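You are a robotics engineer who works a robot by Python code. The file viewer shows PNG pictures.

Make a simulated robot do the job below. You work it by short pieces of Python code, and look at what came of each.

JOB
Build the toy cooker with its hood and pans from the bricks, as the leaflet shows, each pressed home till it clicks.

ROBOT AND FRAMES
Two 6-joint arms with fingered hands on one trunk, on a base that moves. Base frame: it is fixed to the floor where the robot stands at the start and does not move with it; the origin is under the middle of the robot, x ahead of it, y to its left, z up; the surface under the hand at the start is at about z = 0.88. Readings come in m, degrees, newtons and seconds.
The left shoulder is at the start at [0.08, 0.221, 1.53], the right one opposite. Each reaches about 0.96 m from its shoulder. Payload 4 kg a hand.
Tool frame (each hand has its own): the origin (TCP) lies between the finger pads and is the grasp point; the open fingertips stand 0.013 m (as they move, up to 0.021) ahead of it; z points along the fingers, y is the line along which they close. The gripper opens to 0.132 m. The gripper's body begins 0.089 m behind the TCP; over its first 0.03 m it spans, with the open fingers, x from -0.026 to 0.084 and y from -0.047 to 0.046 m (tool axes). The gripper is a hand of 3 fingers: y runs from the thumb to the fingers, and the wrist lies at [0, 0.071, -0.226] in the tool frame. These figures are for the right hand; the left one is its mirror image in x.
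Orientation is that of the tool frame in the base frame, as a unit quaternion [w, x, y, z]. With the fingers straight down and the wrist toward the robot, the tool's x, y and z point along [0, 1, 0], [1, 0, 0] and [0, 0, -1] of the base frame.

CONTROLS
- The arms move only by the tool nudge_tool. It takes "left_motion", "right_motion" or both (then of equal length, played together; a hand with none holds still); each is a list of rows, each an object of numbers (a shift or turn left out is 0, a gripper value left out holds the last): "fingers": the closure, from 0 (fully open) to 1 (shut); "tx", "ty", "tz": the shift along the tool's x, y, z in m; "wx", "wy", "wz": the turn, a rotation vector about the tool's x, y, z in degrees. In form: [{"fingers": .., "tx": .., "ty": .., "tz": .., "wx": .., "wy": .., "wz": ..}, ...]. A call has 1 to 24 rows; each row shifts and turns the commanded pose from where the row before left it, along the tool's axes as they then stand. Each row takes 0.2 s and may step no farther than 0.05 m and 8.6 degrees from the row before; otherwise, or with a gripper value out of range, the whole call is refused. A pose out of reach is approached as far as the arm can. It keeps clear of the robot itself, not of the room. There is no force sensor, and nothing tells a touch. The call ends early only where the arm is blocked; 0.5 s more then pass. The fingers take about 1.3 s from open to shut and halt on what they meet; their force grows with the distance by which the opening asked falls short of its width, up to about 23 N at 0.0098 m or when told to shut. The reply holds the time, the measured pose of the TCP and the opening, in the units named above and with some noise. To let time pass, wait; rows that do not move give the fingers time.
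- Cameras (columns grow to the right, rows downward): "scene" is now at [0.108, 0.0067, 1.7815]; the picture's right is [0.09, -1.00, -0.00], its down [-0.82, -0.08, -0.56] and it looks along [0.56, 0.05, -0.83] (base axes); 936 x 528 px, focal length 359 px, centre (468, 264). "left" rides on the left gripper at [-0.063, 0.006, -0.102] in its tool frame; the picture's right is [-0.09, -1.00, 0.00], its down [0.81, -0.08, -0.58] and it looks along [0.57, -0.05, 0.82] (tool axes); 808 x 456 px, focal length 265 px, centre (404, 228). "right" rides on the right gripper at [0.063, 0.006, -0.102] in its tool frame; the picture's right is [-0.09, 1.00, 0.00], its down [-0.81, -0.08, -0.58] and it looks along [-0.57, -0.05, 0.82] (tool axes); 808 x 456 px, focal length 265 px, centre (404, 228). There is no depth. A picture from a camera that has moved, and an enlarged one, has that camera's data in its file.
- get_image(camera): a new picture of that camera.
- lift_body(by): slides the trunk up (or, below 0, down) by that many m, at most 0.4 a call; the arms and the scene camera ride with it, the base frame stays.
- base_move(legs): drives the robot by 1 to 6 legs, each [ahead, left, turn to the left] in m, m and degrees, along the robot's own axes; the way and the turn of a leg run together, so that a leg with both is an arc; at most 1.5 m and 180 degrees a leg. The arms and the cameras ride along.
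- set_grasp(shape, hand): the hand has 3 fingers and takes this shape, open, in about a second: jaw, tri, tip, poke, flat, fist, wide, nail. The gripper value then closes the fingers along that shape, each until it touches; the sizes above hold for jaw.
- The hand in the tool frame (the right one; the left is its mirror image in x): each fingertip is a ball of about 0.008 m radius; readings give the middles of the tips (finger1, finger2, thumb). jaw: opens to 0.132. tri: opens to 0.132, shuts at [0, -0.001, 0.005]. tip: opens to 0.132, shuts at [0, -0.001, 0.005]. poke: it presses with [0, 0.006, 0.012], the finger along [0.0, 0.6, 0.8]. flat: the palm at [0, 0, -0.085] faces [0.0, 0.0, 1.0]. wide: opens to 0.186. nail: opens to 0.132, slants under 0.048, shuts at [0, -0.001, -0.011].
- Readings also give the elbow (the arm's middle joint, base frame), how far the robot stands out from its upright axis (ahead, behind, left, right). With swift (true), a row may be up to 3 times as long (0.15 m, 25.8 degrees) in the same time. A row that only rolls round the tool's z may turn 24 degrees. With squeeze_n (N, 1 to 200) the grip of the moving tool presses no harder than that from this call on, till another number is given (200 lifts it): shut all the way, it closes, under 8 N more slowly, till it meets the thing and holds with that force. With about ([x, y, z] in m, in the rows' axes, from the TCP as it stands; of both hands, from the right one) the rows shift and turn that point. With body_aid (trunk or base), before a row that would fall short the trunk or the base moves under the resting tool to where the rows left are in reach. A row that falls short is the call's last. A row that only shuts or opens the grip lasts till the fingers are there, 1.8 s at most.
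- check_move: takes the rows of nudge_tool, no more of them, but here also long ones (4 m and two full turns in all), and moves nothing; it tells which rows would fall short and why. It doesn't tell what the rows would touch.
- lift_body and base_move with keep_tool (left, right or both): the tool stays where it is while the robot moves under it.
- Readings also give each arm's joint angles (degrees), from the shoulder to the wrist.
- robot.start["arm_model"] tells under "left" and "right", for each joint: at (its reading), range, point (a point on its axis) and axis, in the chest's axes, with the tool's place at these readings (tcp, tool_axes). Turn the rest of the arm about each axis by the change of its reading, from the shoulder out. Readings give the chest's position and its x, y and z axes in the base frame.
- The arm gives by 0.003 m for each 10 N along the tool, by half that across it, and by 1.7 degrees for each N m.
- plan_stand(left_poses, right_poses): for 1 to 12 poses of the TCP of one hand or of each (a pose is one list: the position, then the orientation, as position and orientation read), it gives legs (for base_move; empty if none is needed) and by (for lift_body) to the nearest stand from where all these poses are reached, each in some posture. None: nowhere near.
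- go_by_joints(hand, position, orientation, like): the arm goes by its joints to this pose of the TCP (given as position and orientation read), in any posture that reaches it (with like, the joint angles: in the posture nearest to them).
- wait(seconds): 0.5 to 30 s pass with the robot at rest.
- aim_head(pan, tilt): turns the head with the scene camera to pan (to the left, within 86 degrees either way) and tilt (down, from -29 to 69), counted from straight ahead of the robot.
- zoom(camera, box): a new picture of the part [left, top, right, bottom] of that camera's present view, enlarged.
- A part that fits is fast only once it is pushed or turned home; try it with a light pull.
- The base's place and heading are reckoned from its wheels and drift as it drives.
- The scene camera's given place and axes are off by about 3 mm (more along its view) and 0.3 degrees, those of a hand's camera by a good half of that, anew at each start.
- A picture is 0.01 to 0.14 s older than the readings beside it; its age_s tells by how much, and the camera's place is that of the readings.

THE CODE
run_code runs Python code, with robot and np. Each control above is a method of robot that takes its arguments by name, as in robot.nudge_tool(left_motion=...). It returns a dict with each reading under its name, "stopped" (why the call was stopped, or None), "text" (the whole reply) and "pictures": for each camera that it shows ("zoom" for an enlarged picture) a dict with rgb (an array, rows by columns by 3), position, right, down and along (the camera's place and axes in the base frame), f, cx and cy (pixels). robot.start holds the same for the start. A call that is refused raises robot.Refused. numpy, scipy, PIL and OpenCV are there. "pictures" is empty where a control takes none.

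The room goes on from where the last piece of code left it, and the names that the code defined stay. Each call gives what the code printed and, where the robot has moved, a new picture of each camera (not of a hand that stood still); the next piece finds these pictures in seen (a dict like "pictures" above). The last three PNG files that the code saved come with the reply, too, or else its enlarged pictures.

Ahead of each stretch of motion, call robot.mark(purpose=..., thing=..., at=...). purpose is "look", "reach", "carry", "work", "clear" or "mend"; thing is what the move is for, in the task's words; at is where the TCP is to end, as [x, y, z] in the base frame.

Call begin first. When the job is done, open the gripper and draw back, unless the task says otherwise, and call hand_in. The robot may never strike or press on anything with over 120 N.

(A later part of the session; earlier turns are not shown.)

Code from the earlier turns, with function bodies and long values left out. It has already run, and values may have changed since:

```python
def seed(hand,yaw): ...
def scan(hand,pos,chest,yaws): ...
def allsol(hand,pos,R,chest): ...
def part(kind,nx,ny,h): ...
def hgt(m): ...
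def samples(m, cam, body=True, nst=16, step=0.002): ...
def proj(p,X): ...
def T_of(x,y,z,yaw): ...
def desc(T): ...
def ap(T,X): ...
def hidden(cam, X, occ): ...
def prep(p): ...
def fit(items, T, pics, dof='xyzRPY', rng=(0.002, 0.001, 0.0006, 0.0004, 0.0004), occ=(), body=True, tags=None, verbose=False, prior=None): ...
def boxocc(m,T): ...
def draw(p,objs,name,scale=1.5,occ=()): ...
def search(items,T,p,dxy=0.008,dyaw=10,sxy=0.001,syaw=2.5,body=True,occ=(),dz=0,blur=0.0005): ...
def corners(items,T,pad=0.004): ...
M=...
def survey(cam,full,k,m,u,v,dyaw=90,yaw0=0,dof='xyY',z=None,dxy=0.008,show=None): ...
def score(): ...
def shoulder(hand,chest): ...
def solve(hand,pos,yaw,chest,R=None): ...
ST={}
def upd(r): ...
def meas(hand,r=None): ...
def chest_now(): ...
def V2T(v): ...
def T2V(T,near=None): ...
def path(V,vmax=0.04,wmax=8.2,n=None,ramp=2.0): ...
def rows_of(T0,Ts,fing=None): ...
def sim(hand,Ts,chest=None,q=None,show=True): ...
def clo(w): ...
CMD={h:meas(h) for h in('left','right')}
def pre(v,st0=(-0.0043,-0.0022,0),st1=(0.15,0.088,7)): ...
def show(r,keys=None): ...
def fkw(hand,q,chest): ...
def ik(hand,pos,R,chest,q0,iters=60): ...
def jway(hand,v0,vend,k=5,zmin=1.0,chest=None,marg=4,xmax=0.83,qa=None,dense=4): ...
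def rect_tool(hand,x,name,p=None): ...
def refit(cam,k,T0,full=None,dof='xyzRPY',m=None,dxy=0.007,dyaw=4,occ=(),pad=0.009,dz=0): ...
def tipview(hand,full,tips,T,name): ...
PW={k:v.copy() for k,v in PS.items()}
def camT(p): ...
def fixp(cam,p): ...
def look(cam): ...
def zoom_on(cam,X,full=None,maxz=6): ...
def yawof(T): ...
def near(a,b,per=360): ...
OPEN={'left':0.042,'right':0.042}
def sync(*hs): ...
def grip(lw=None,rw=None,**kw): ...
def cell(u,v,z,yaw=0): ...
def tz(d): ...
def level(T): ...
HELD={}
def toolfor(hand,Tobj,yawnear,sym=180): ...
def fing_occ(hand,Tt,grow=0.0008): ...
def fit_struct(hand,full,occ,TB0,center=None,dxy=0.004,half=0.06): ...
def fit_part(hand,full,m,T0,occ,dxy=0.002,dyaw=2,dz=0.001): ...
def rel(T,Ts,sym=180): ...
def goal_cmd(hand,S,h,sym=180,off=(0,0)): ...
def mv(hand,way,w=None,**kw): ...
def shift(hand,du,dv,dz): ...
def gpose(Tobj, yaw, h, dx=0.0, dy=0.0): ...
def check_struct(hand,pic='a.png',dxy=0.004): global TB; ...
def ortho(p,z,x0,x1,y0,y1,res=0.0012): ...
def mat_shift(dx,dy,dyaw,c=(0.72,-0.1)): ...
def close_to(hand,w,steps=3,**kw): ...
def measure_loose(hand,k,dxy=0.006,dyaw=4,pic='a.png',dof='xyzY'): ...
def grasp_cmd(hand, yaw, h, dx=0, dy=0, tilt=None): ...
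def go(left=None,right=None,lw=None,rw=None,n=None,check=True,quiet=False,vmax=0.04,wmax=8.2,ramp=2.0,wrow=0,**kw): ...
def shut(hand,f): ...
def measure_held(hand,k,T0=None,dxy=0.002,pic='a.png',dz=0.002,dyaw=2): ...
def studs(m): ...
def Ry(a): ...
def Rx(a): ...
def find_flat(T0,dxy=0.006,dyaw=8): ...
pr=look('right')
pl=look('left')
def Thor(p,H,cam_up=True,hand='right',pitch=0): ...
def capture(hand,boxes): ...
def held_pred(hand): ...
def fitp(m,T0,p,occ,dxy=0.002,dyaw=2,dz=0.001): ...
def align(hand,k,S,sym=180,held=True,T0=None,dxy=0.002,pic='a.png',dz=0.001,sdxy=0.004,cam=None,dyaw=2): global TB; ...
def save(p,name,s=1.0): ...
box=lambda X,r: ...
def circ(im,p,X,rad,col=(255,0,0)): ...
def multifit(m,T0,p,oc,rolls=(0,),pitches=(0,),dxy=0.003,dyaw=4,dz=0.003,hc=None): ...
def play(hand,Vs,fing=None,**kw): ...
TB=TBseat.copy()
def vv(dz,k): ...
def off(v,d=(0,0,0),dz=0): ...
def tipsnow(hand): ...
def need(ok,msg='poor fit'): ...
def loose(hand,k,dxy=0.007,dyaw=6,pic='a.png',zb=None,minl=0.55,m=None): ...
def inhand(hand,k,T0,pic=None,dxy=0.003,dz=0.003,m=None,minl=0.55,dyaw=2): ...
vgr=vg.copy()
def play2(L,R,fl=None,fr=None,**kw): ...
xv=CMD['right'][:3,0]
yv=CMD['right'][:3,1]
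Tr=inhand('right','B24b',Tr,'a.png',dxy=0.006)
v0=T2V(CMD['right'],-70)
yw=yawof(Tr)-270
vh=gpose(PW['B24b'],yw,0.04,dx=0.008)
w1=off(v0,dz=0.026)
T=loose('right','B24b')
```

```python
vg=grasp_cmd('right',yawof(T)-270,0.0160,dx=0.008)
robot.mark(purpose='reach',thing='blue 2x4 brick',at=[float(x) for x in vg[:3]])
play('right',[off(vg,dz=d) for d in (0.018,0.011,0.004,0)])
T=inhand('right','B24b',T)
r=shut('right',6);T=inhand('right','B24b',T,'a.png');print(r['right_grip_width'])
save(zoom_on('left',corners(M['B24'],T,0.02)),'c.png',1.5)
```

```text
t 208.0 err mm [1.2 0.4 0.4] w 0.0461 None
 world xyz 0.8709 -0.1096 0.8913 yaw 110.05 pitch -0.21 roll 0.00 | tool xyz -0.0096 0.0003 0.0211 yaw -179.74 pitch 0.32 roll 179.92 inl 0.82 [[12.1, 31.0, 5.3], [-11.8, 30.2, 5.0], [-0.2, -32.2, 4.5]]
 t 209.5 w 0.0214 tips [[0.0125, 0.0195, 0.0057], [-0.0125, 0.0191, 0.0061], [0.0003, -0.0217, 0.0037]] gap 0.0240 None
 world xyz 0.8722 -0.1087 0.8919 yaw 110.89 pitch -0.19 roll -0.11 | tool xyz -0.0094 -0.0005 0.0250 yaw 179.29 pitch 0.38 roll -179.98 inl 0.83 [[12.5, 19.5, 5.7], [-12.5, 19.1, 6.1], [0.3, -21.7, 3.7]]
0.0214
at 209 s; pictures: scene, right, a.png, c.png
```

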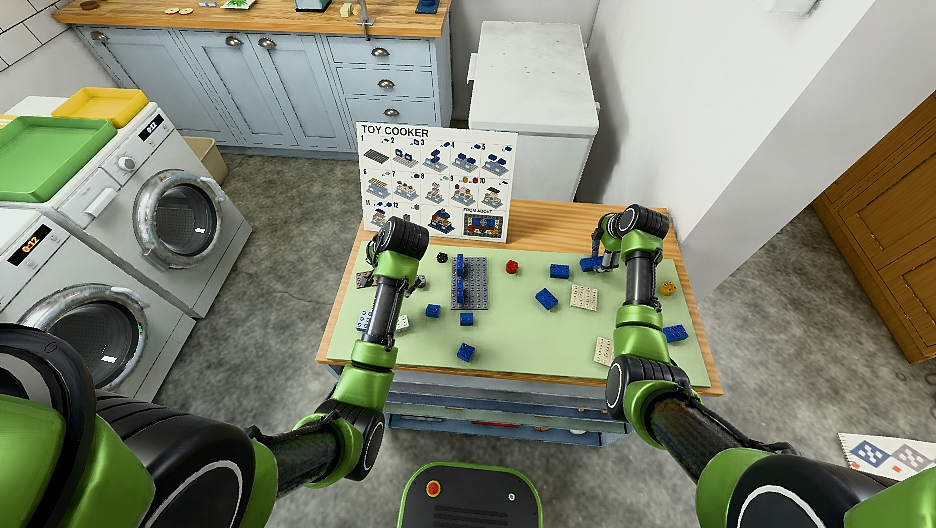

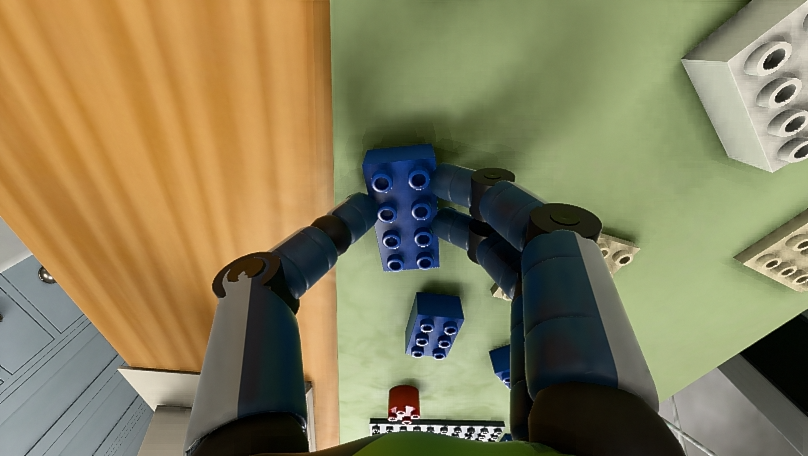

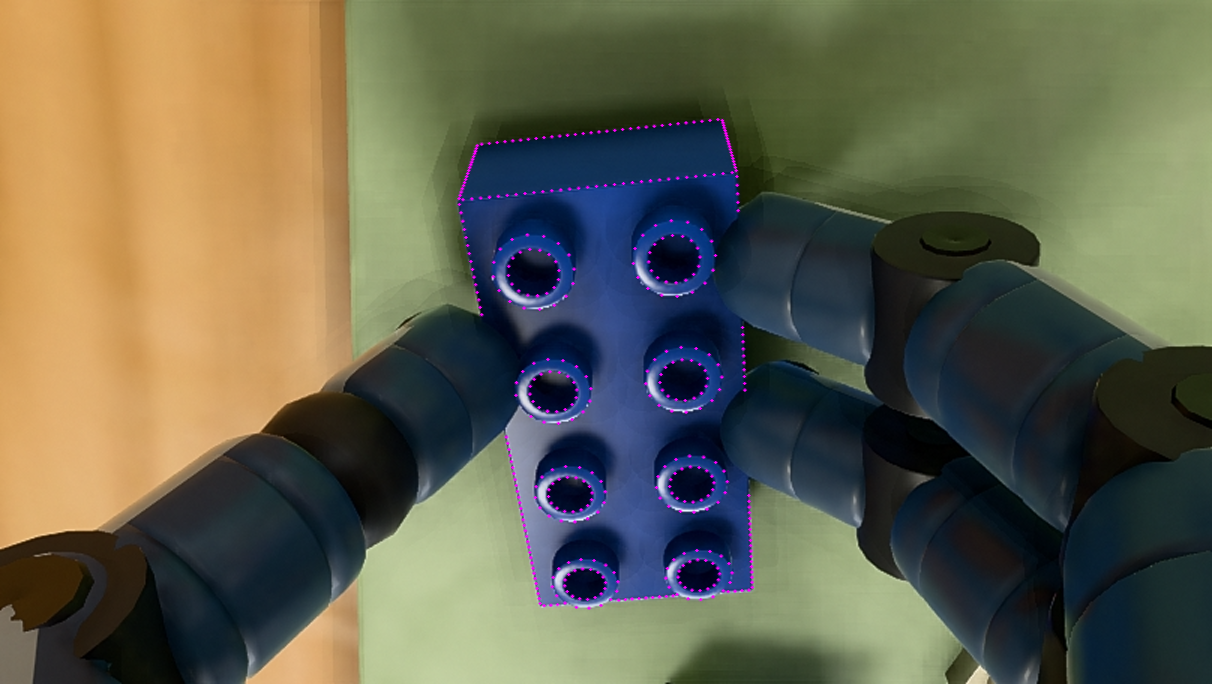

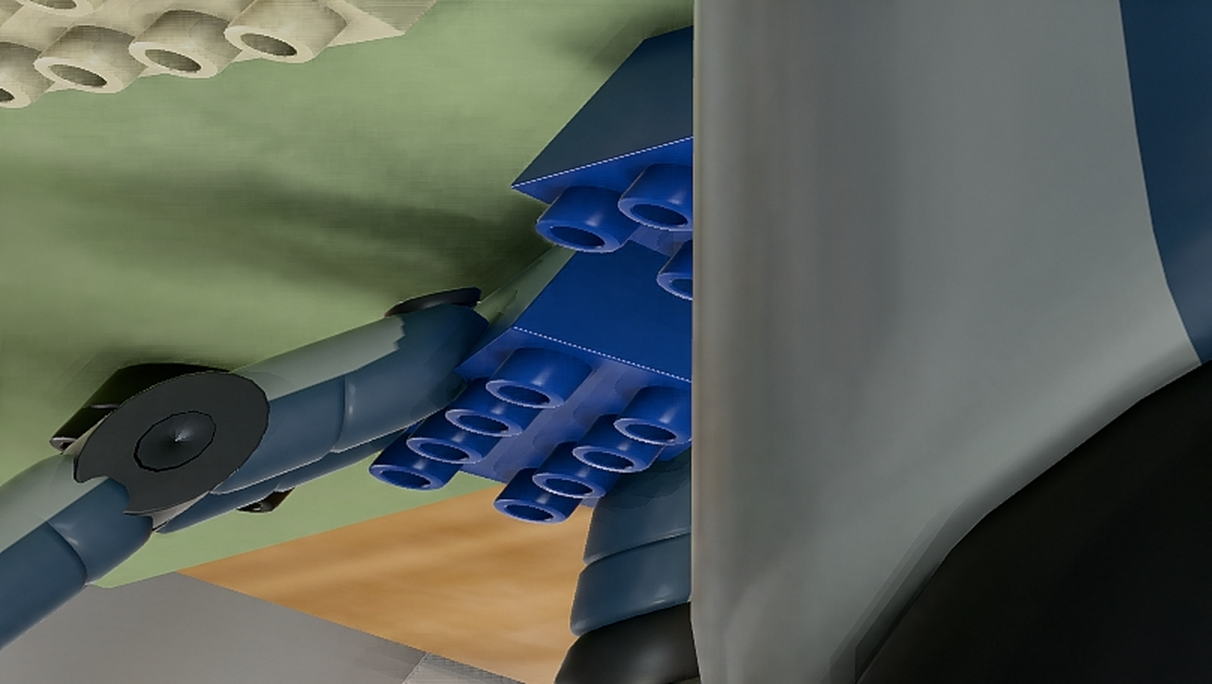

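```python
play('right',[off(vg,dz=0.004)]*3)
T=inhand('right','B24b',T,'a.png',dz=0.004)
save(zoom_on('left',corners(M['B24'],T,0.02)),'c.png',1.5)
```

```text
t 210.4 err mm [1.3 1.6 6.5] w 0.019 None
 world xyz 0.8739 -0.1081 0.8916 yaw 111.63 pitch -0.13 roll -0.04 | tool xyz -0.0090 -0.0006 0.0312 yaw 178.71 pitch 0.47 roll -179.74 inl 0.81 [[12.0, 15.3, 5.5], [-12.2, 15.8, 3.5], [-0.2, -15.0, 3.0]]
at 210 s; pictures: scene, right, a.png, c.png
```

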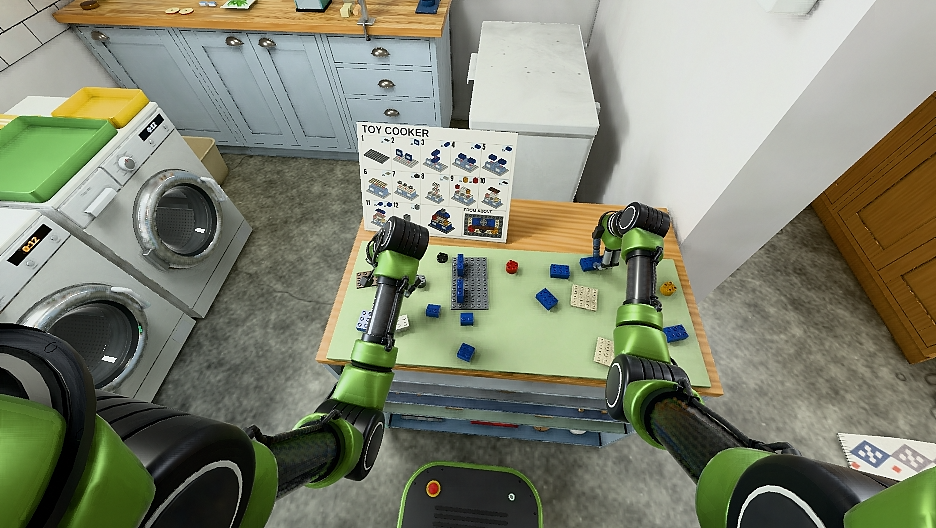

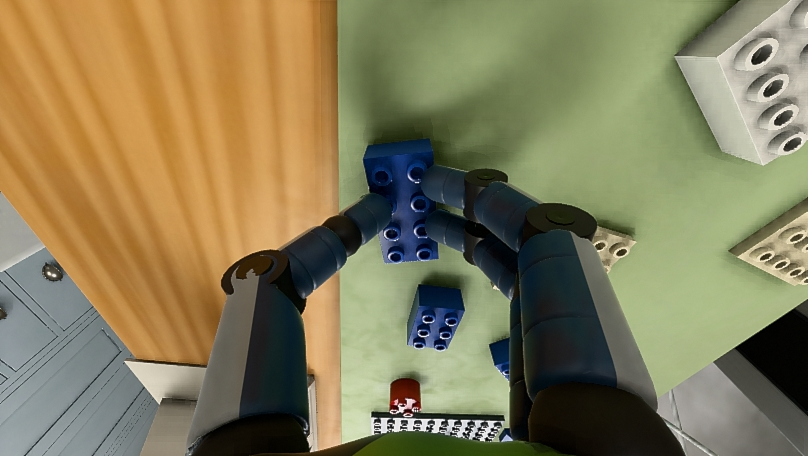

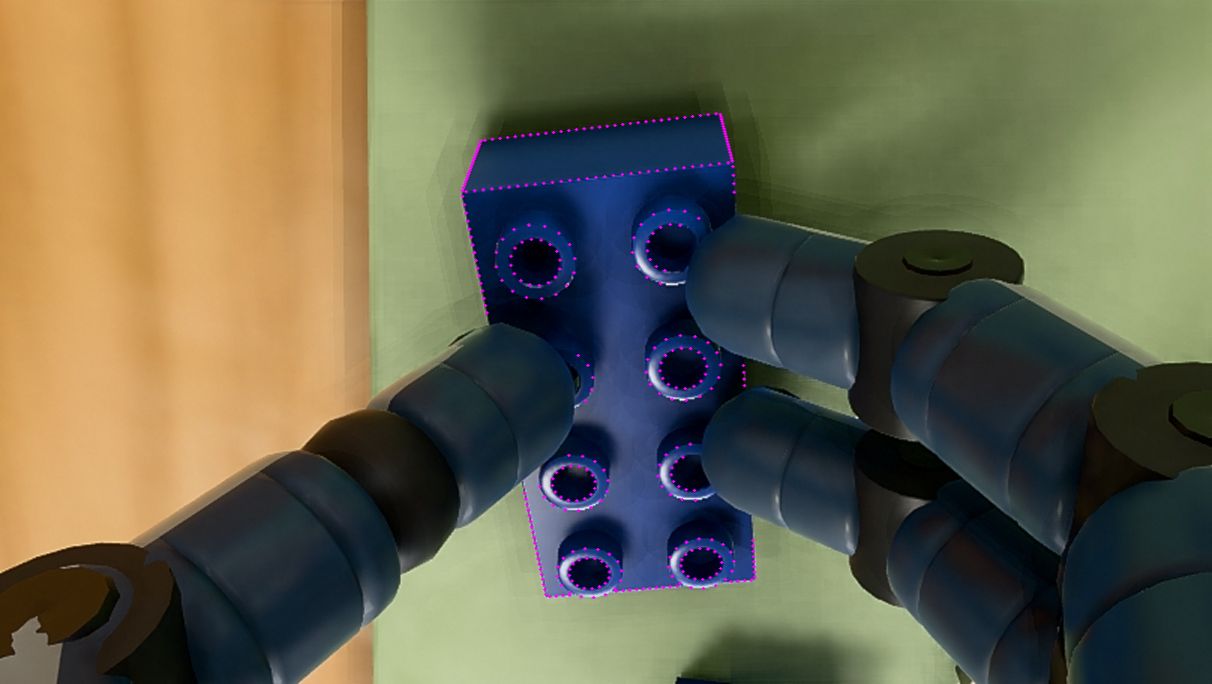

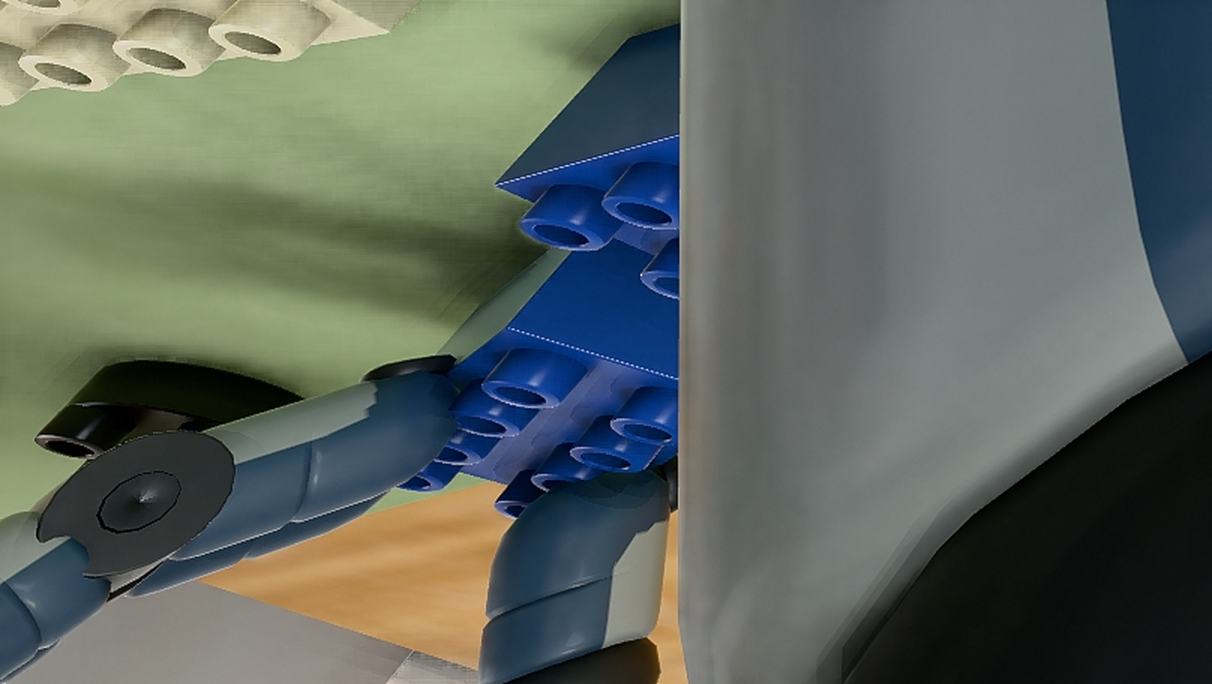

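```python
robot.mark(purpose='mend',thing='blue 2x4 brick',at=[float(x) for x in off(vg,dz=-0.005)[:3]])
play('right',[off(vg,dz=0.007),off(vg,dz=0.010),off(vg,dz=0.011),off(vg,dz=0.011)],[clo(0.02),clo(0.028),clo(0.044),None]);OPEN['right']=0.044
PW['B24b']=level(T);T=loose('right','B24b',dxy=0.006,dyaw=8,pic=None)
vg=grasp_cmd('right',yawof(T)-270,0.0105,dx=0.006)
play('right',[off(vg,dz=d) for d in (0.011,0.004,0)])
T=inhand('right','B24b',T)
r=shut('right',6);T=inhand('right','B24b',T,'a.png');print(r['right_grip_width'])
save(zoom_on('left',corners(M['B24'],T,0.02)),'c.png',1.5)
```

```text
t 211.7 err mm [ 1.7 -0.2  0.2] w 0.0432 None
  B24b xyz 0.8729 -0.1086 0.8905 yaw 111.83 pitch 0.00 roll 0.00 | tool xyz -0.0103 -0.0013 0.0318 yaw 178.53 pitch 0.10 roll 179.99 inl 0.80
 t 212.7 err mm [0.2 0.9 1.4] w 0.0431 None
 world xyz 0.8732 -0.1074 0.8908 yaw 111.71 pitch -0.26 roll -0.03 | tool xyz -0.0042 -0.0006 0.0162 yaw -179.86 pitch 0.24 roll 179.82 inl 0.81 [[12.2, 30.8, 4.9], [-12.6, 30.0, 5.1], [0.4, -30.9, 4.3]]
 t 214.2 w 0.0216 tips [[0.0121, 0.0196, 0.0056], [-0.0125, 0.0197, 0.0068], [-0.0001, -0.021, 0.0041]] gap 0.0237 None
 world xyz 0.8742 -0.1079 0.8918 yaw 109.82 pitch -0.25 roll -0.13 | tool xyz -0.0046 -0.0009 0.0190 yaw -177.97 pitch 0.26 roll 179.90 inl 0.81 [[12.1, 19.6, 5.6], [-12.5, 19.7, 6.8], [-0.1, -21.0, 4.1]]
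0.0216
at 214 s; pictures: scene, right, a.png, c.png
```

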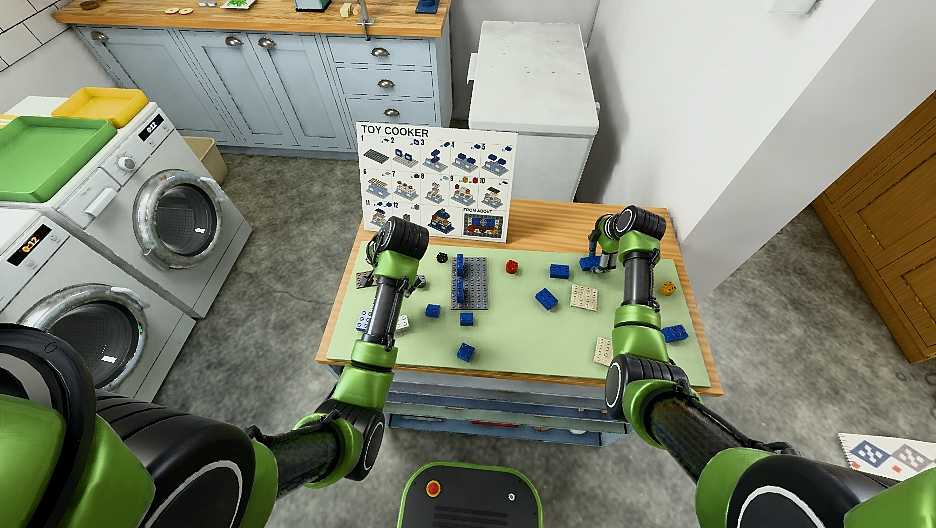

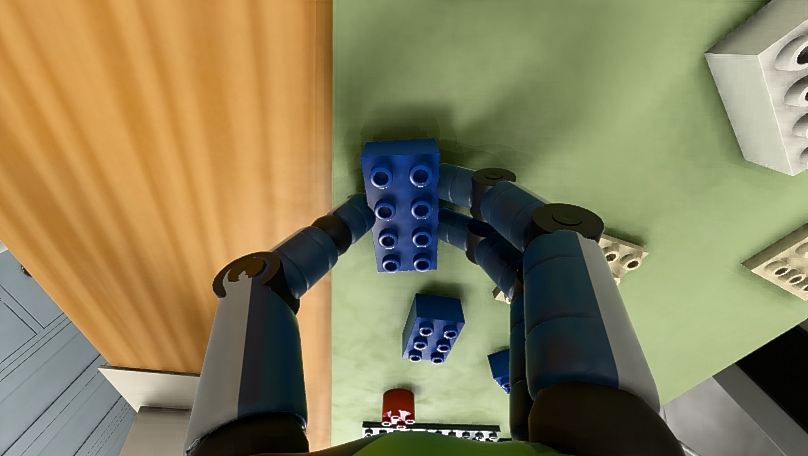

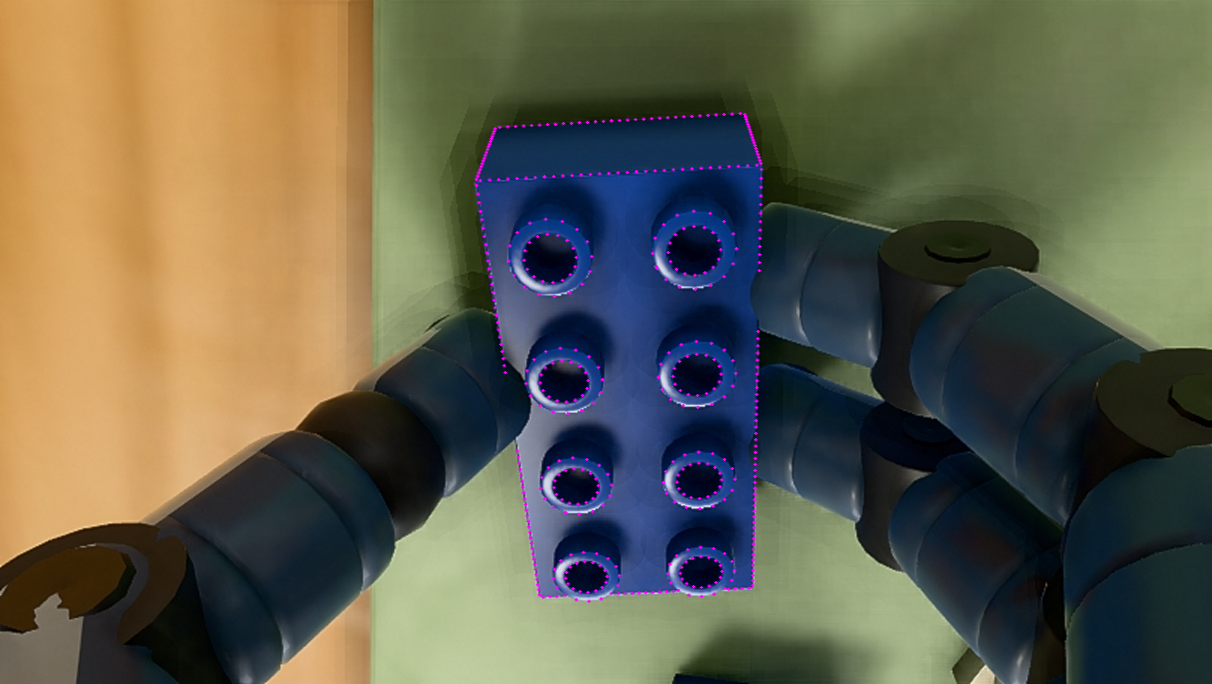

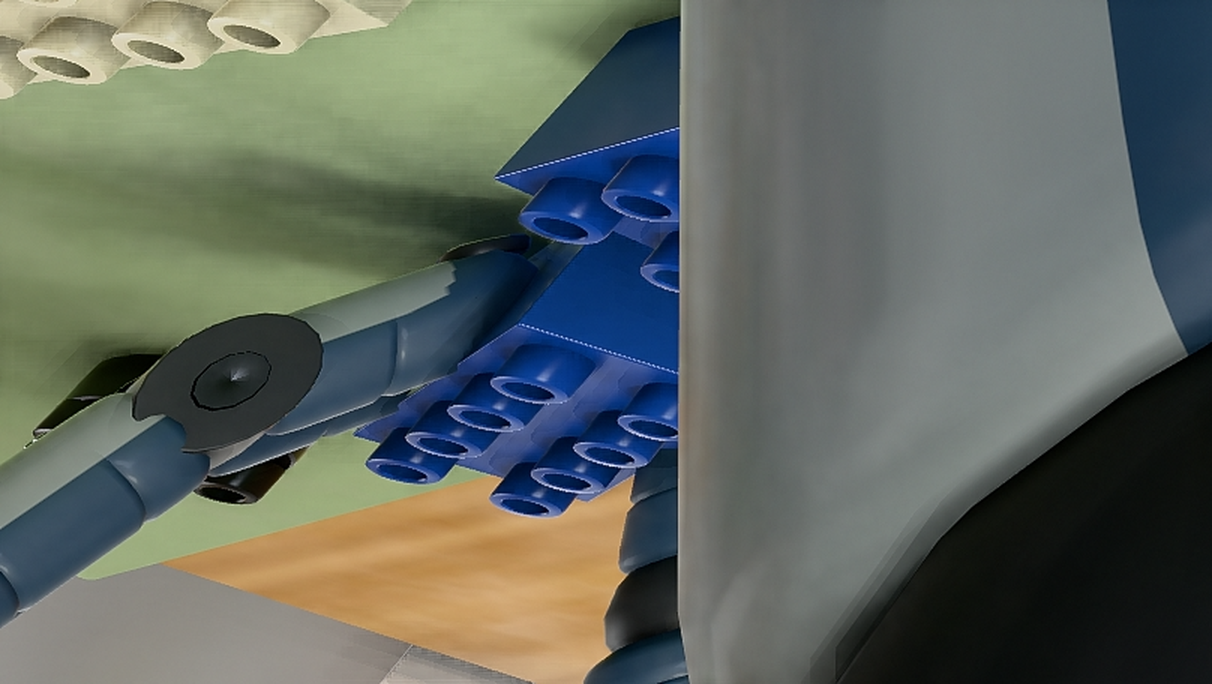

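```python
robot.mark(purpose='carry',thing='blue 2x4 brick',at=[float(x) for x in off(vg,dz=0.006)[:3]])
play('right',[off(vg,dz=0.003),off(vg,dz=0.006)])
T=inhand('right','B24b',T,'a.png',dz=0.005)
save(zoom_on('left',corners(M['B24'],T,0.02)),'c.png',1.5)
```

```text
t 215.2 err mm [-1.9  1.1  1.7] w 0.0189 None
 world xyz 0.8720 -0.1084 0.8948 yaw 112.04 pitch -0.11 roll -1.98 | tool xyz -0.0045 0.0002 0.0183 yaw 179.85 pitch 0.15 roll 177.98 inl 0.87 [[12.1, 19.6, 5.6], [-12.5, 19.7, 6.8], [0.8, -17.9, 5.0]]
at 215 s; pictures: scene, right, a.png, c.png
```

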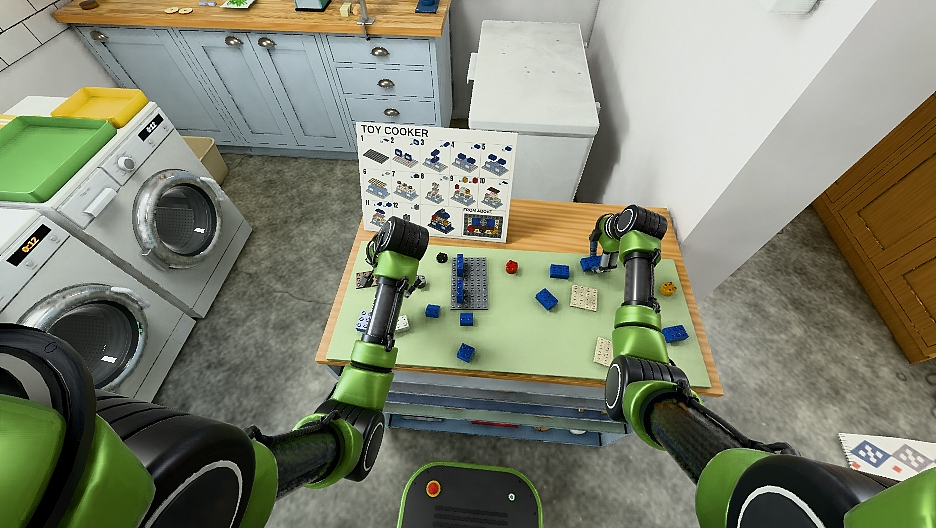

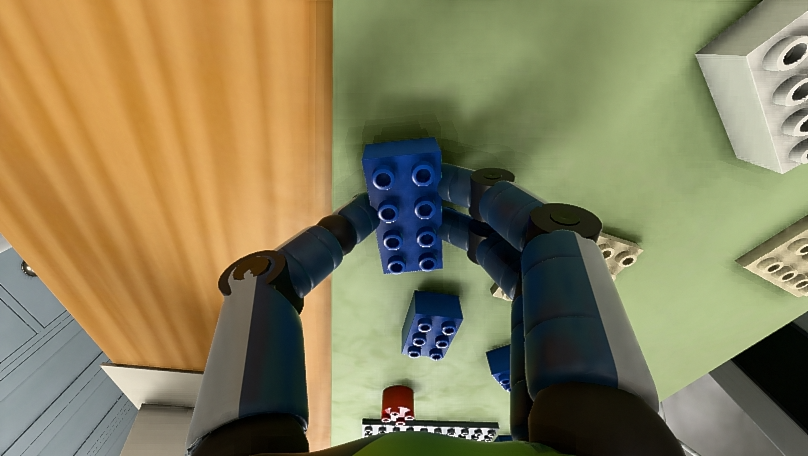

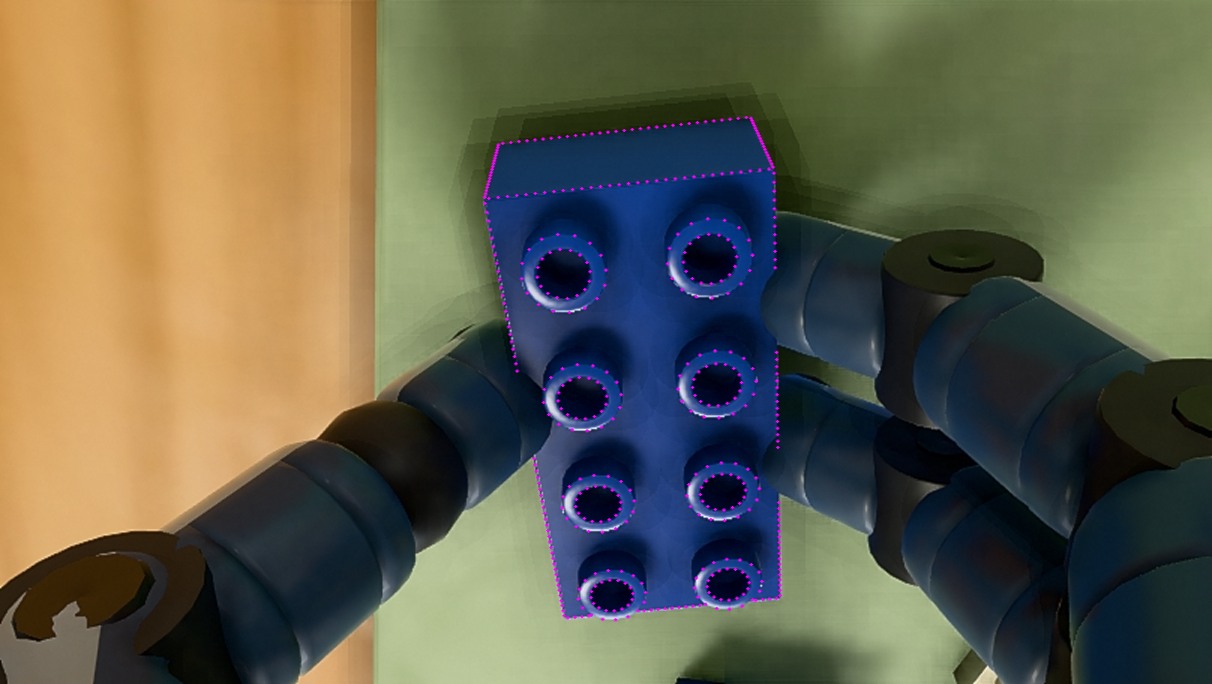

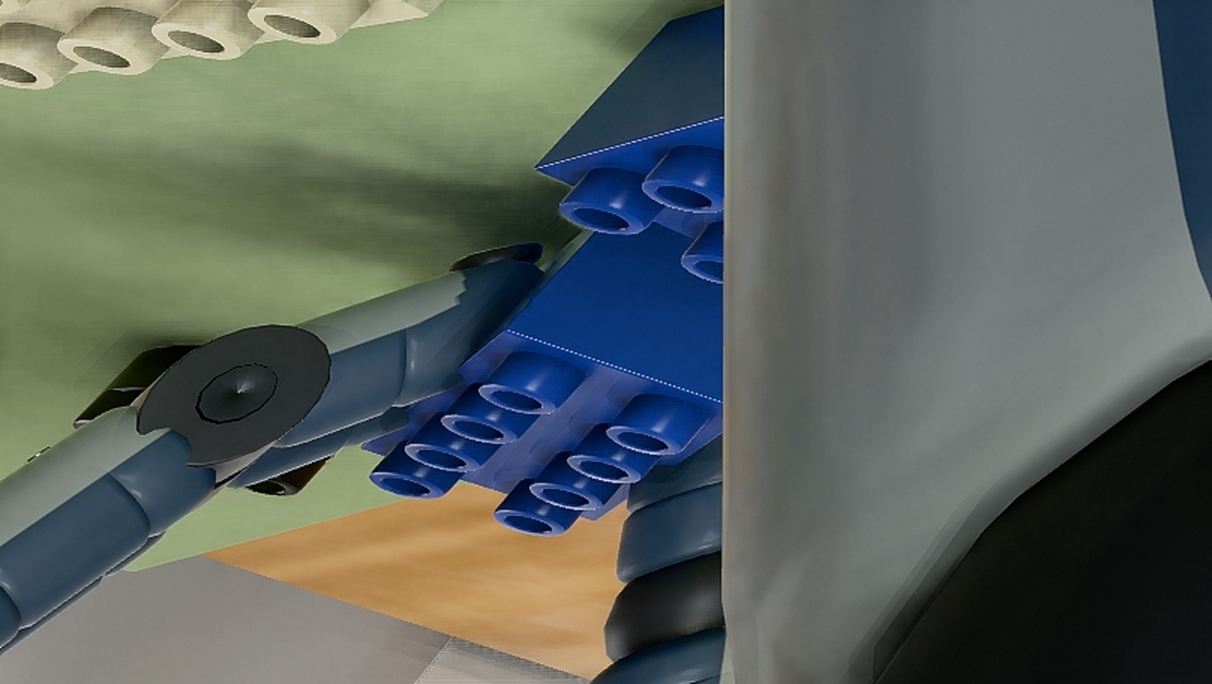

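```python
robot.mark(purpose='mend',thing='blue 2x4 brick (grip anew by its ends)',at=[float(x) for x in vg[:3]])
vd=off(vg,dz=0.0015)
play('right',[vd,vd,vd,vd,off(vd,dz=0.006),off(vd,dz=0.02)],[None,None,clo(0.046),None,None,None]);OPEN['right']=0.046
PW['B24b']=level(T);T=loose('right','B24b',dxy=0.005,dyaw=6,pic=None)
vh=gpose(T,yawof(T)-180,0.036);v0=T2V(CMD['right'],-160);w1=off(v0,dz=0.005);w1[3]+=10
print(solve('right',gpose(T,vh[3],0.01)[:3],vh[3],chest_now()))
mv('right',[w1,vh],w=0.075,wrow=2)
T=loose('right','B24b')
```

```text
t 217.6 err mm [-0.  -0.1 -0.9] w 0.0453 None
  B24b xyz 0.8718 -0.1091 0.8919 yaw 112.35 pitch 0.00 roll 0.00 | tool xyz -0.0040 0.0002 0.0357 yaw 179.58 pitch 0.11 roll 179.96 inl 0.82
(array([ 11.51182727,  50.53482877,  25.48579272,  35.0520014 , -95.88771943,  60.33167867]), np.float64(7.34005490178682))
 t 220.7 right 13 rows; meas [  0.8721  -0.1092   0.9345 -67.8523   0.0661  -0.3375] err mm [ 0.3 -0.1  1.8] w 0.0744 chest z 1.4562
  B24b xyz 0.8711 -0.1091 0.8916 yaw 112.42 pitch 0.00 roll 0.00 | tool xyz 0.0001 0.0006 0.0424 yaw -90.38 pitch -0.08 roll -179.65 inl 0.87
at 221 s; pictures: scene, right, a.png
```

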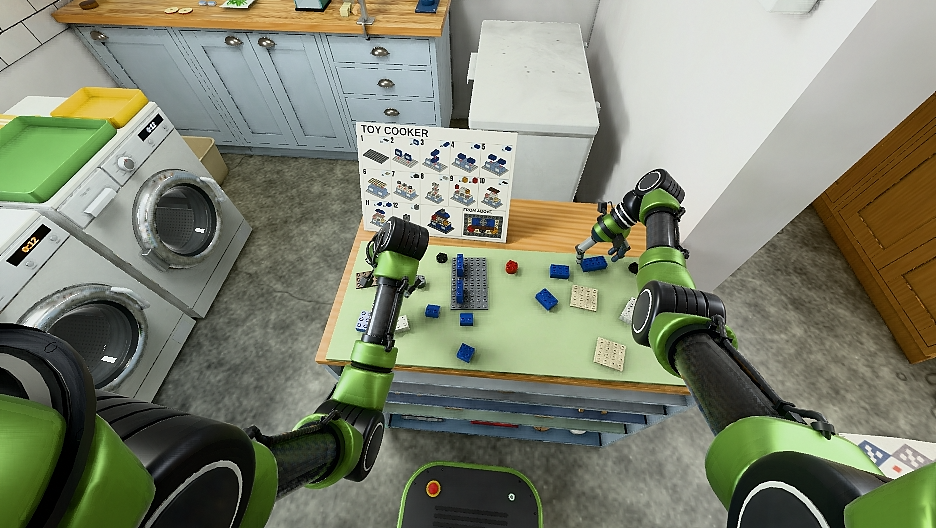

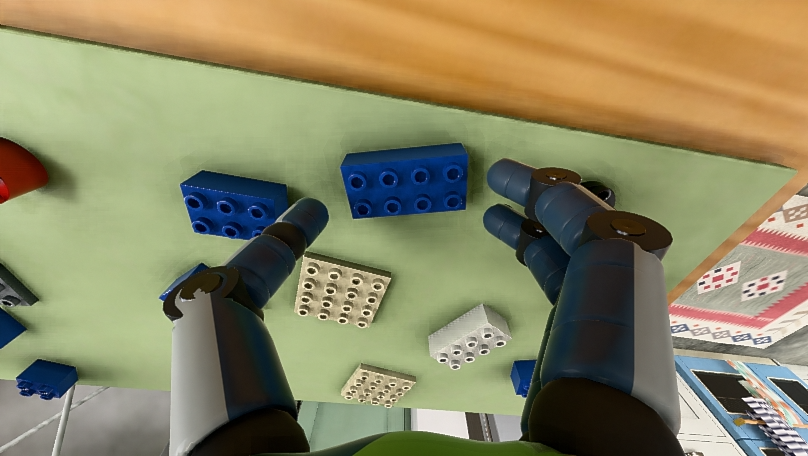

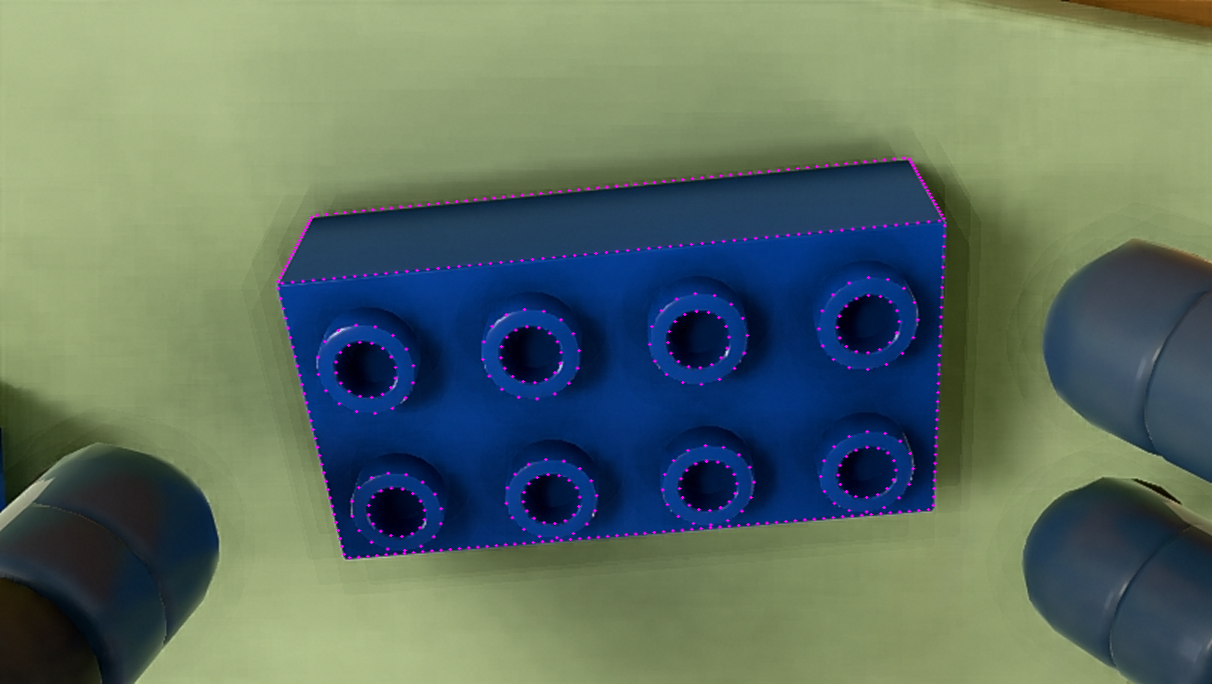

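```python
vg=grasp_cmd('right',yawof(T)-180,0.0100)
robot.mark(purpose='reach',thing='blue 2x4 brick',at=[float(x) for x in vg[:3]])
play('right',[off(vg,dz=d) for d in (0.02,0.012,0.004,0)])
T=inhand('right','B24b',T)
r=shut('right',6);T=inhand('right','B24b',T,'a.png');print(r['right_grip_width'])
need(HELD['right'][2,3]<0.0205,'too high')
robot.mark(purpose='carry',thing='blue 2x4 brick',at=[float(x) for x in (TB@cell(4.5,2.5,0.018,90))[:3,3]])
play('right',[off(vg,dz=0.003),off(vg,dz=0.006)])
T=inhand('right','B24b',T,'a.png',dz=0.005)
```

```text
t 222.7 err mm [ 0.2 -1.   1.7] w 0.0744 None
 world xyz 0.8715 -0.1092 0.8913 yaw 112.26 pitch -0.00 roll 0.57 | tool xyz -0.0001 -0.0004 0.0151 yaw -89.76 pitch 0.23 roll -179.77 inl 0.86 [[11.8, 44.7, 4.7], [-12.5, 44.7, 4.7], [-0.2, -46.2, 4.0]]
 t 223.9 w 0.0568 tips [[0.0122, 0.0356, 0.0054], [-0.0117, 0.0366, 0.0064], [0.0004, -0.0388, 0.0043]] gap 0.0579 None
 world xyz 0.8716 -0.1086 0.8918 yaw 112.55 pitch -0.01 roll 0.70 | tool xyz -0.0004 -0.0013 0.0179 yaw -90.07 pitch 0.34 roll -179.64 inl 0.90 [[12.2, 35.6, 5.4], [-11.7, 36.6, 6.4], [0.4, -38.8, 4.3]]
0.0568
 t 225.0 err mm [-0.5 -1.1  3.5] w 0.0556 None
 world xyz 0.8699 -0.1056 0.8905 yaw 111.96 pitch 0.21 roll -0.48 | tool xyz 0.0003 -0.0041 0.0237 yaw -89.36 pitch 0.14 roll 179.25 inl 0.44 [[12.1, 28.6, 5.9], [-11.8, 27.9, 6.5], [0.2, -45.5, 3.6]]
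Traceback (most recent call last):
  File "code132", line 10, in <module>
    T=inhand('right','B24b',T,'a.png',dz=0.005)
  File "code112", line 9, in inhand
    need(ip['inl']>minl);HELD[hand]=H
    ~~~~^^^^^^^^^^^^^^^^
  File "code110", line 3, in need
    if not ok: raise RuntimeError(msg)
               ^^^^^^^^^^^^^^^^^^^^^^^
RuntimeError: poor fit
at 225 s; pictures: scene, right, a.png
```

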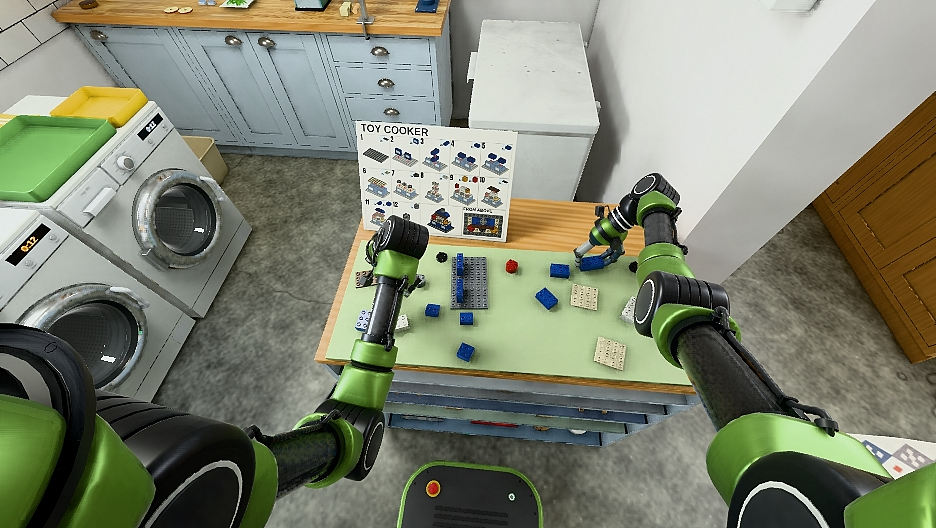

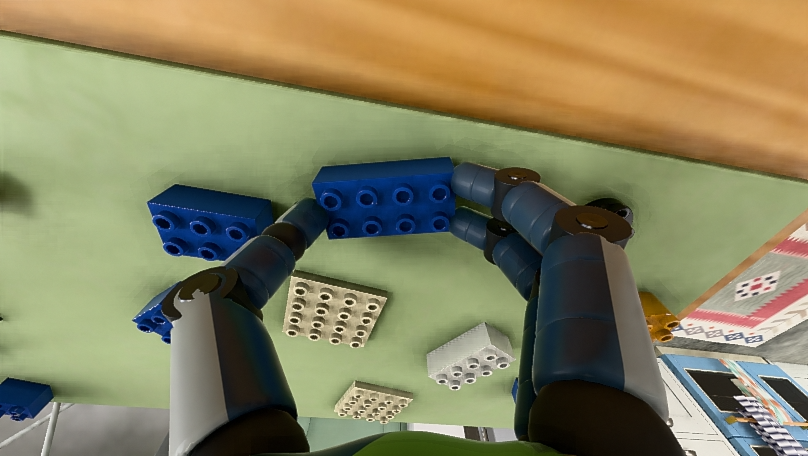

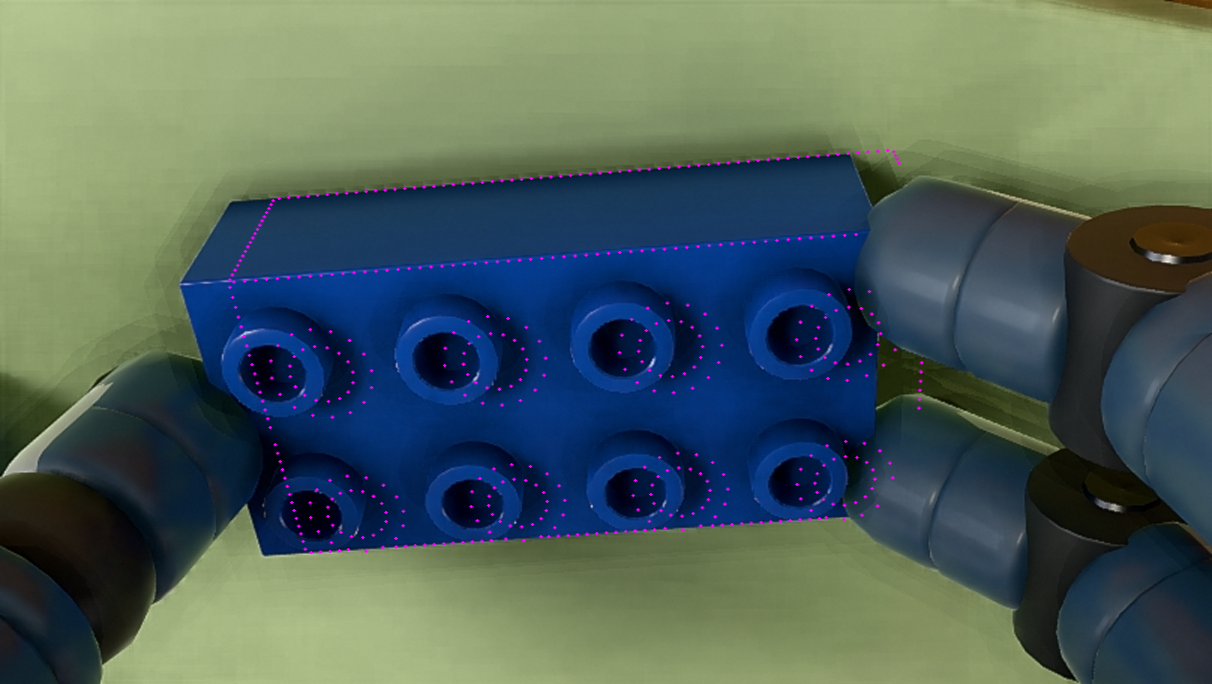

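```python
import inspect
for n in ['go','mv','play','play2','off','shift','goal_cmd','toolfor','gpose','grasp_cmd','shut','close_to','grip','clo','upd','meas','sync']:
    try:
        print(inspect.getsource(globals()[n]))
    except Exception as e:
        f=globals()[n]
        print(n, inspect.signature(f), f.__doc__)
print(CMD, OPEN)
print(ST.get('text') if isinstance(ST,dict) else ST)
```

```text
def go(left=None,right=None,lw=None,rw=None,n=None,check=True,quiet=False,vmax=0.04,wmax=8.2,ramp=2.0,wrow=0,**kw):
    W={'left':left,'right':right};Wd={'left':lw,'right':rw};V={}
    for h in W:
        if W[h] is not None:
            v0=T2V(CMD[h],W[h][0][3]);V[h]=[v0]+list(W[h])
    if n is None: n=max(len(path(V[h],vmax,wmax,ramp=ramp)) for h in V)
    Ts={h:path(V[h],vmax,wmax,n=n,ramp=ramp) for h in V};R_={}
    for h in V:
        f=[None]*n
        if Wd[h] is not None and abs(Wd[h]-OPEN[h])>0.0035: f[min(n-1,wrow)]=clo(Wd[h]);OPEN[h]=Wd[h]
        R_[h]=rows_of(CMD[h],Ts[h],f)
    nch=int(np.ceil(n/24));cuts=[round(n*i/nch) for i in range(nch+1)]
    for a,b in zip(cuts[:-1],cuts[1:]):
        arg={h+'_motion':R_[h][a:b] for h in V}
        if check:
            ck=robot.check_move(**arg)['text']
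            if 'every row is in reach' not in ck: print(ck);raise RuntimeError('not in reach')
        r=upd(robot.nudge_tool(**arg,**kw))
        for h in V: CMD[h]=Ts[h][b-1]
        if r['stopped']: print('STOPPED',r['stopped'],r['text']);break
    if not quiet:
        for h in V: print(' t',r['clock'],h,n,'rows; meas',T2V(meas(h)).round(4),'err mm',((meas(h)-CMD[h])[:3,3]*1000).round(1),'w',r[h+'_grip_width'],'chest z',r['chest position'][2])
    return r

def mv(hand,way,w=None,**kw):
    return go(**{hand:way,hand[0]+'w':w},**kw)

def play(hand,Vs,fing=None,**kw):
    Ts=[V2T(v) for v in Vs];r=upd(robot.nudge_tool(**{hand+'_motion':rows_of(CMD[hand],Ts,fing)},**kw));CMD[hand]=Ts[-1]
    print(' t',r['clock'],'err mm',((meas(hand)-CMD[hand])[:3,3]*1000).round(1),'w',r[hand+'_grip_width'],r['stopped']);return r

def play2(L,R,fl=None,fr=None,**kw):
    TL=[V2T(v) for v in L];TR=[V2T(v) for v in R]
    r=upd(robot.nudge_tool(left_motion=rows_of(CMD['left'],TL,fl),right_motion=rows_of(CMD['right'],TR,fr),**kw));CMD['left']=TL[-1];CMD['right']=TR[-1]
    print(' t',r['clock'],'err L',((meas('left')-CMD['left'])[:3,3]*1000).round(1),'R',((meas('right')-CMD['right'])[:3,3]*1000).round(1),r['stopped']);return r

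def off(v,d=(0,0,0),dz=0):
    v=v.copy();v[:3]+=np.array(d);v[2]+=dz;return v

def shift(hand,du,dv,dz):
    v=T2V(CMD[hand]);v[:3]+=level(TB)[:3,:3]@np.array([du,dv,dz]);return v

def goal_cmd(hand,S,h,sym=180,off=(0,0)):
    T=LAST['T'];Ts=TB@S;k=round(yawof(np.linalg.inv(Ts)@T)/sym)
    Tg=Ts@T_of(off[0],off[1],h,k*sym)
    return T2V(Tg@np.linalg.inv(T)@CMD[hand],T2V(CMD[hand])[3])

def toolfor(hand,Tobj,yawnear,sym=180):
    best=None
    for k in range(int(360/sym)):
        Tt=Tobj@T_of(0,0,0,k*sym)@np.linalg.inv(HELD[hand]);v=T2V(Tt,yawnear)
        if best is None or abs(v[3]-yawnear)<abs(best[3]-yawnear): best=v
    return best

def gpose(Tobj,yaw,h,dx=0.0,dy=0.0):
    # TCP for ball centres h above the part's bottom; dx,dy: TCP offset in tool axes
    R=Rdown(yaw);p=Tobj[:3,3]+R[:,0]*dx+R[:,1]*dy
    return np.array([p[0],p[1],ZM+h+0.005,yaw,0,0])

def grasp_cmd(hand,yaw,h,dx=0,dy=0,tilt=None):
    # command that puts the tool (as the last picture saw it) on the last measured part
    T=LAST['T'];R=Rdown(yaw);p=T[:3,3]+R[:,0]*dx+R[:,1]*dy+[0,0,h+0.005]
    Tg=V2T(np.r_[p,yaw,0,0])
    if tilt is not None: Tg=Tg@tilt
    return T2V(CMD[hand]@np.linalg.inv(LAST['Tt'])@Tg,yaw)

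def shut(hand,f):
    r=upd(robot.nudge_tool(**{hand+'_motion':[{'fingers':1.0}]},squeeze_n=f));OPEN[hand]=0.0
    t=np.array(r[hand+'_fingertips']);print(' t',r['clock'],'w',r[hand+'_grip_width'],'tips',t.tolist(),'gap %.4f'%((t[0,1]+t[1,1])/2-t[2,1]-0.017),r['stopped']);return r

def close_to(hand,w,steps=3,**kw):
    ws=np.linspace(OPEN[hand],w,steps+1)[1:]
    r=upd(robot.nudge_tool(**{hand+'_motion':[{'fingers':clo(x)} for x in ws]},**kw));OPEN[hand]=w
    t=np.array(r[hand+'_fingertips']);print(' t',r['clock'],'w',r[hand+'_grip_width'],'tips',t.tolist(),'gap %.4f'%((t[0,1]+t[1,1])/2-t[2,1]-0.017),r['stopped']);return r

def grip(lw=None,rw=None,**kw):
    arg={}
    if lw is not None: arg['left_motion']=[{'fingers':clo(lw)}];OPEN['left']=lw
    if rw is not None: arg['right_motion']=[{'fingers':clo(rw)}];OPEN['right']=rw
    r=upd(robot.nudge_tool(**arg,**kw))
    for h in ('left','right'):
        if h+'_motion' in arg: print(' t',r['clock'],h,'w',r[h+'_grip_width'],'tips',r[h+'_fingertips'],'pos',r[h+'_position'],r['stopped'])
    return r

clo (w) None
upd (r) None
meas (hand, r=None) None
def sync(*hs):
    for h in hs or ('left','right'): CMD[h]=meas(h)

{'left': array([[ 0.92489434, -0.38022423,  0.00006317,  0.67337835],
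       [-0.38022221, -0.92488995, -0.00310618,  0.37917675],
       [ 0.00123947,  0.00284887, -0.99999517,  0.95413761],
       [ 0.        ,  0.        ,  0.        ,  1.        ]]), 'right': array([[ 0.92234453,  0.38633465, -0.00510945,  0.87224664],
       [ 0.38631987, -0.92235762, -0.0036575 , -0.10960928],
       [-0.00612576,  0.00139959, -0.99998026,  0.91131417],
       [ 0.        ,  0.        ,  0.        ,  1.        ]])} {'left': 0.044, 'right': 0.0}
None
at 225 s; pictures: none, as the robot has not moved
```

```python
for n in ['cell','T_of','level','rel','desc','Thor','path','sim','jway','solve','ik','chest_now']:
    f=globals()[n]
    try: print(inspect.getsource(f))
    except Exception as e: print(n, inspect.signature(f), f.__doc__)
print(ST['text'])
ps=look('scene');save(ps,'a.png',1.6)
pr=look('right');save(pr,'b.png',1.6)
pl=look('left');save(pl,'c.png',1.6)
```

```text
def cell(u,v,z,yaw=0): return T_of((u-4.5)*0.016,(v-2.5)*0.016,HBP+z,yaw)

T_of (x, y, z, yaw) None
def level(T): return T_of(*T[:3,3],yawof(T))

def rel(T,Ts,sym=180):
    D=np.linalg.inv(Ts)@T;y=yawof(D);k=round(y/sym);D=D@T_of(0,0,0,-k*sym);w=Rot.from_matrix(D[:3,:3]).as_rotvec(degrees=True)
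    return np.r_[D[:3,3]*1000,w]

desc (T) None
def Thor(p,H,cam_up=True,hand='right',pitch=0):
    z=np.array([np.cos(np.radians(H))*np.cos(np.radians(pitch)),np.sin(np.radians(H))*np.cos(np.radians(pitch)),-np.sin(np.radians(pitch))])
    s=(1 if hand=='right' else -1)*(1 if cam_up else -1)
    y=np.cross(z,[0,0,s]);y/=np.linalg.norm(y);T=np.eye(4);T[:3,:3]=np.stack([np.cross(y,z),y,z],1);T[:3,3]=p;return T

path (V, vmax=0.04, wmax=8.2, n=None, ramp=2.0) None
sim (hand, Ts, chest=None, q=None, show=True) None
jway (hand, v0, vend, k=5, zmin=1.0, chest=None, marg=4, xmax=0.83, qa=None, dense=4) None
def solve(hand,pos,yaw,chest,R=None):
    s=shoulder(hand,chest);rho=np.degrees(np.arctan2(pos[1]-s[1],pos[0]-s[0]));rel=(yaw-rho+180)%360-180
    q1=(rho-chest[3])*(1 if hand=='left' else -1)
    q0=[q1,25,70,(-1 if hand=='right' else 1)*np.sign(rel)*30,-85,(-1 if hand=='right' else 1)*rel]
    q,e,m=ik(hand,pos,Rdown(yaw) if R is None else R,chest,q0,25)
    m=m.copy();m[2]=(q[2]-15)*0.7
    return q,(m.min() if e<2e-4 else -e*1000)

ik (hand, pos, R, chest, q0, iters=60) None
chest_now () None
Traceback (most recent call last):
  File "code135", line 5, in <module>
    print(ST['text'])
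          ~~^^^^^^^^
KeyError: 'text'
at 225 s; pictures: none, as the robot has not moved
```

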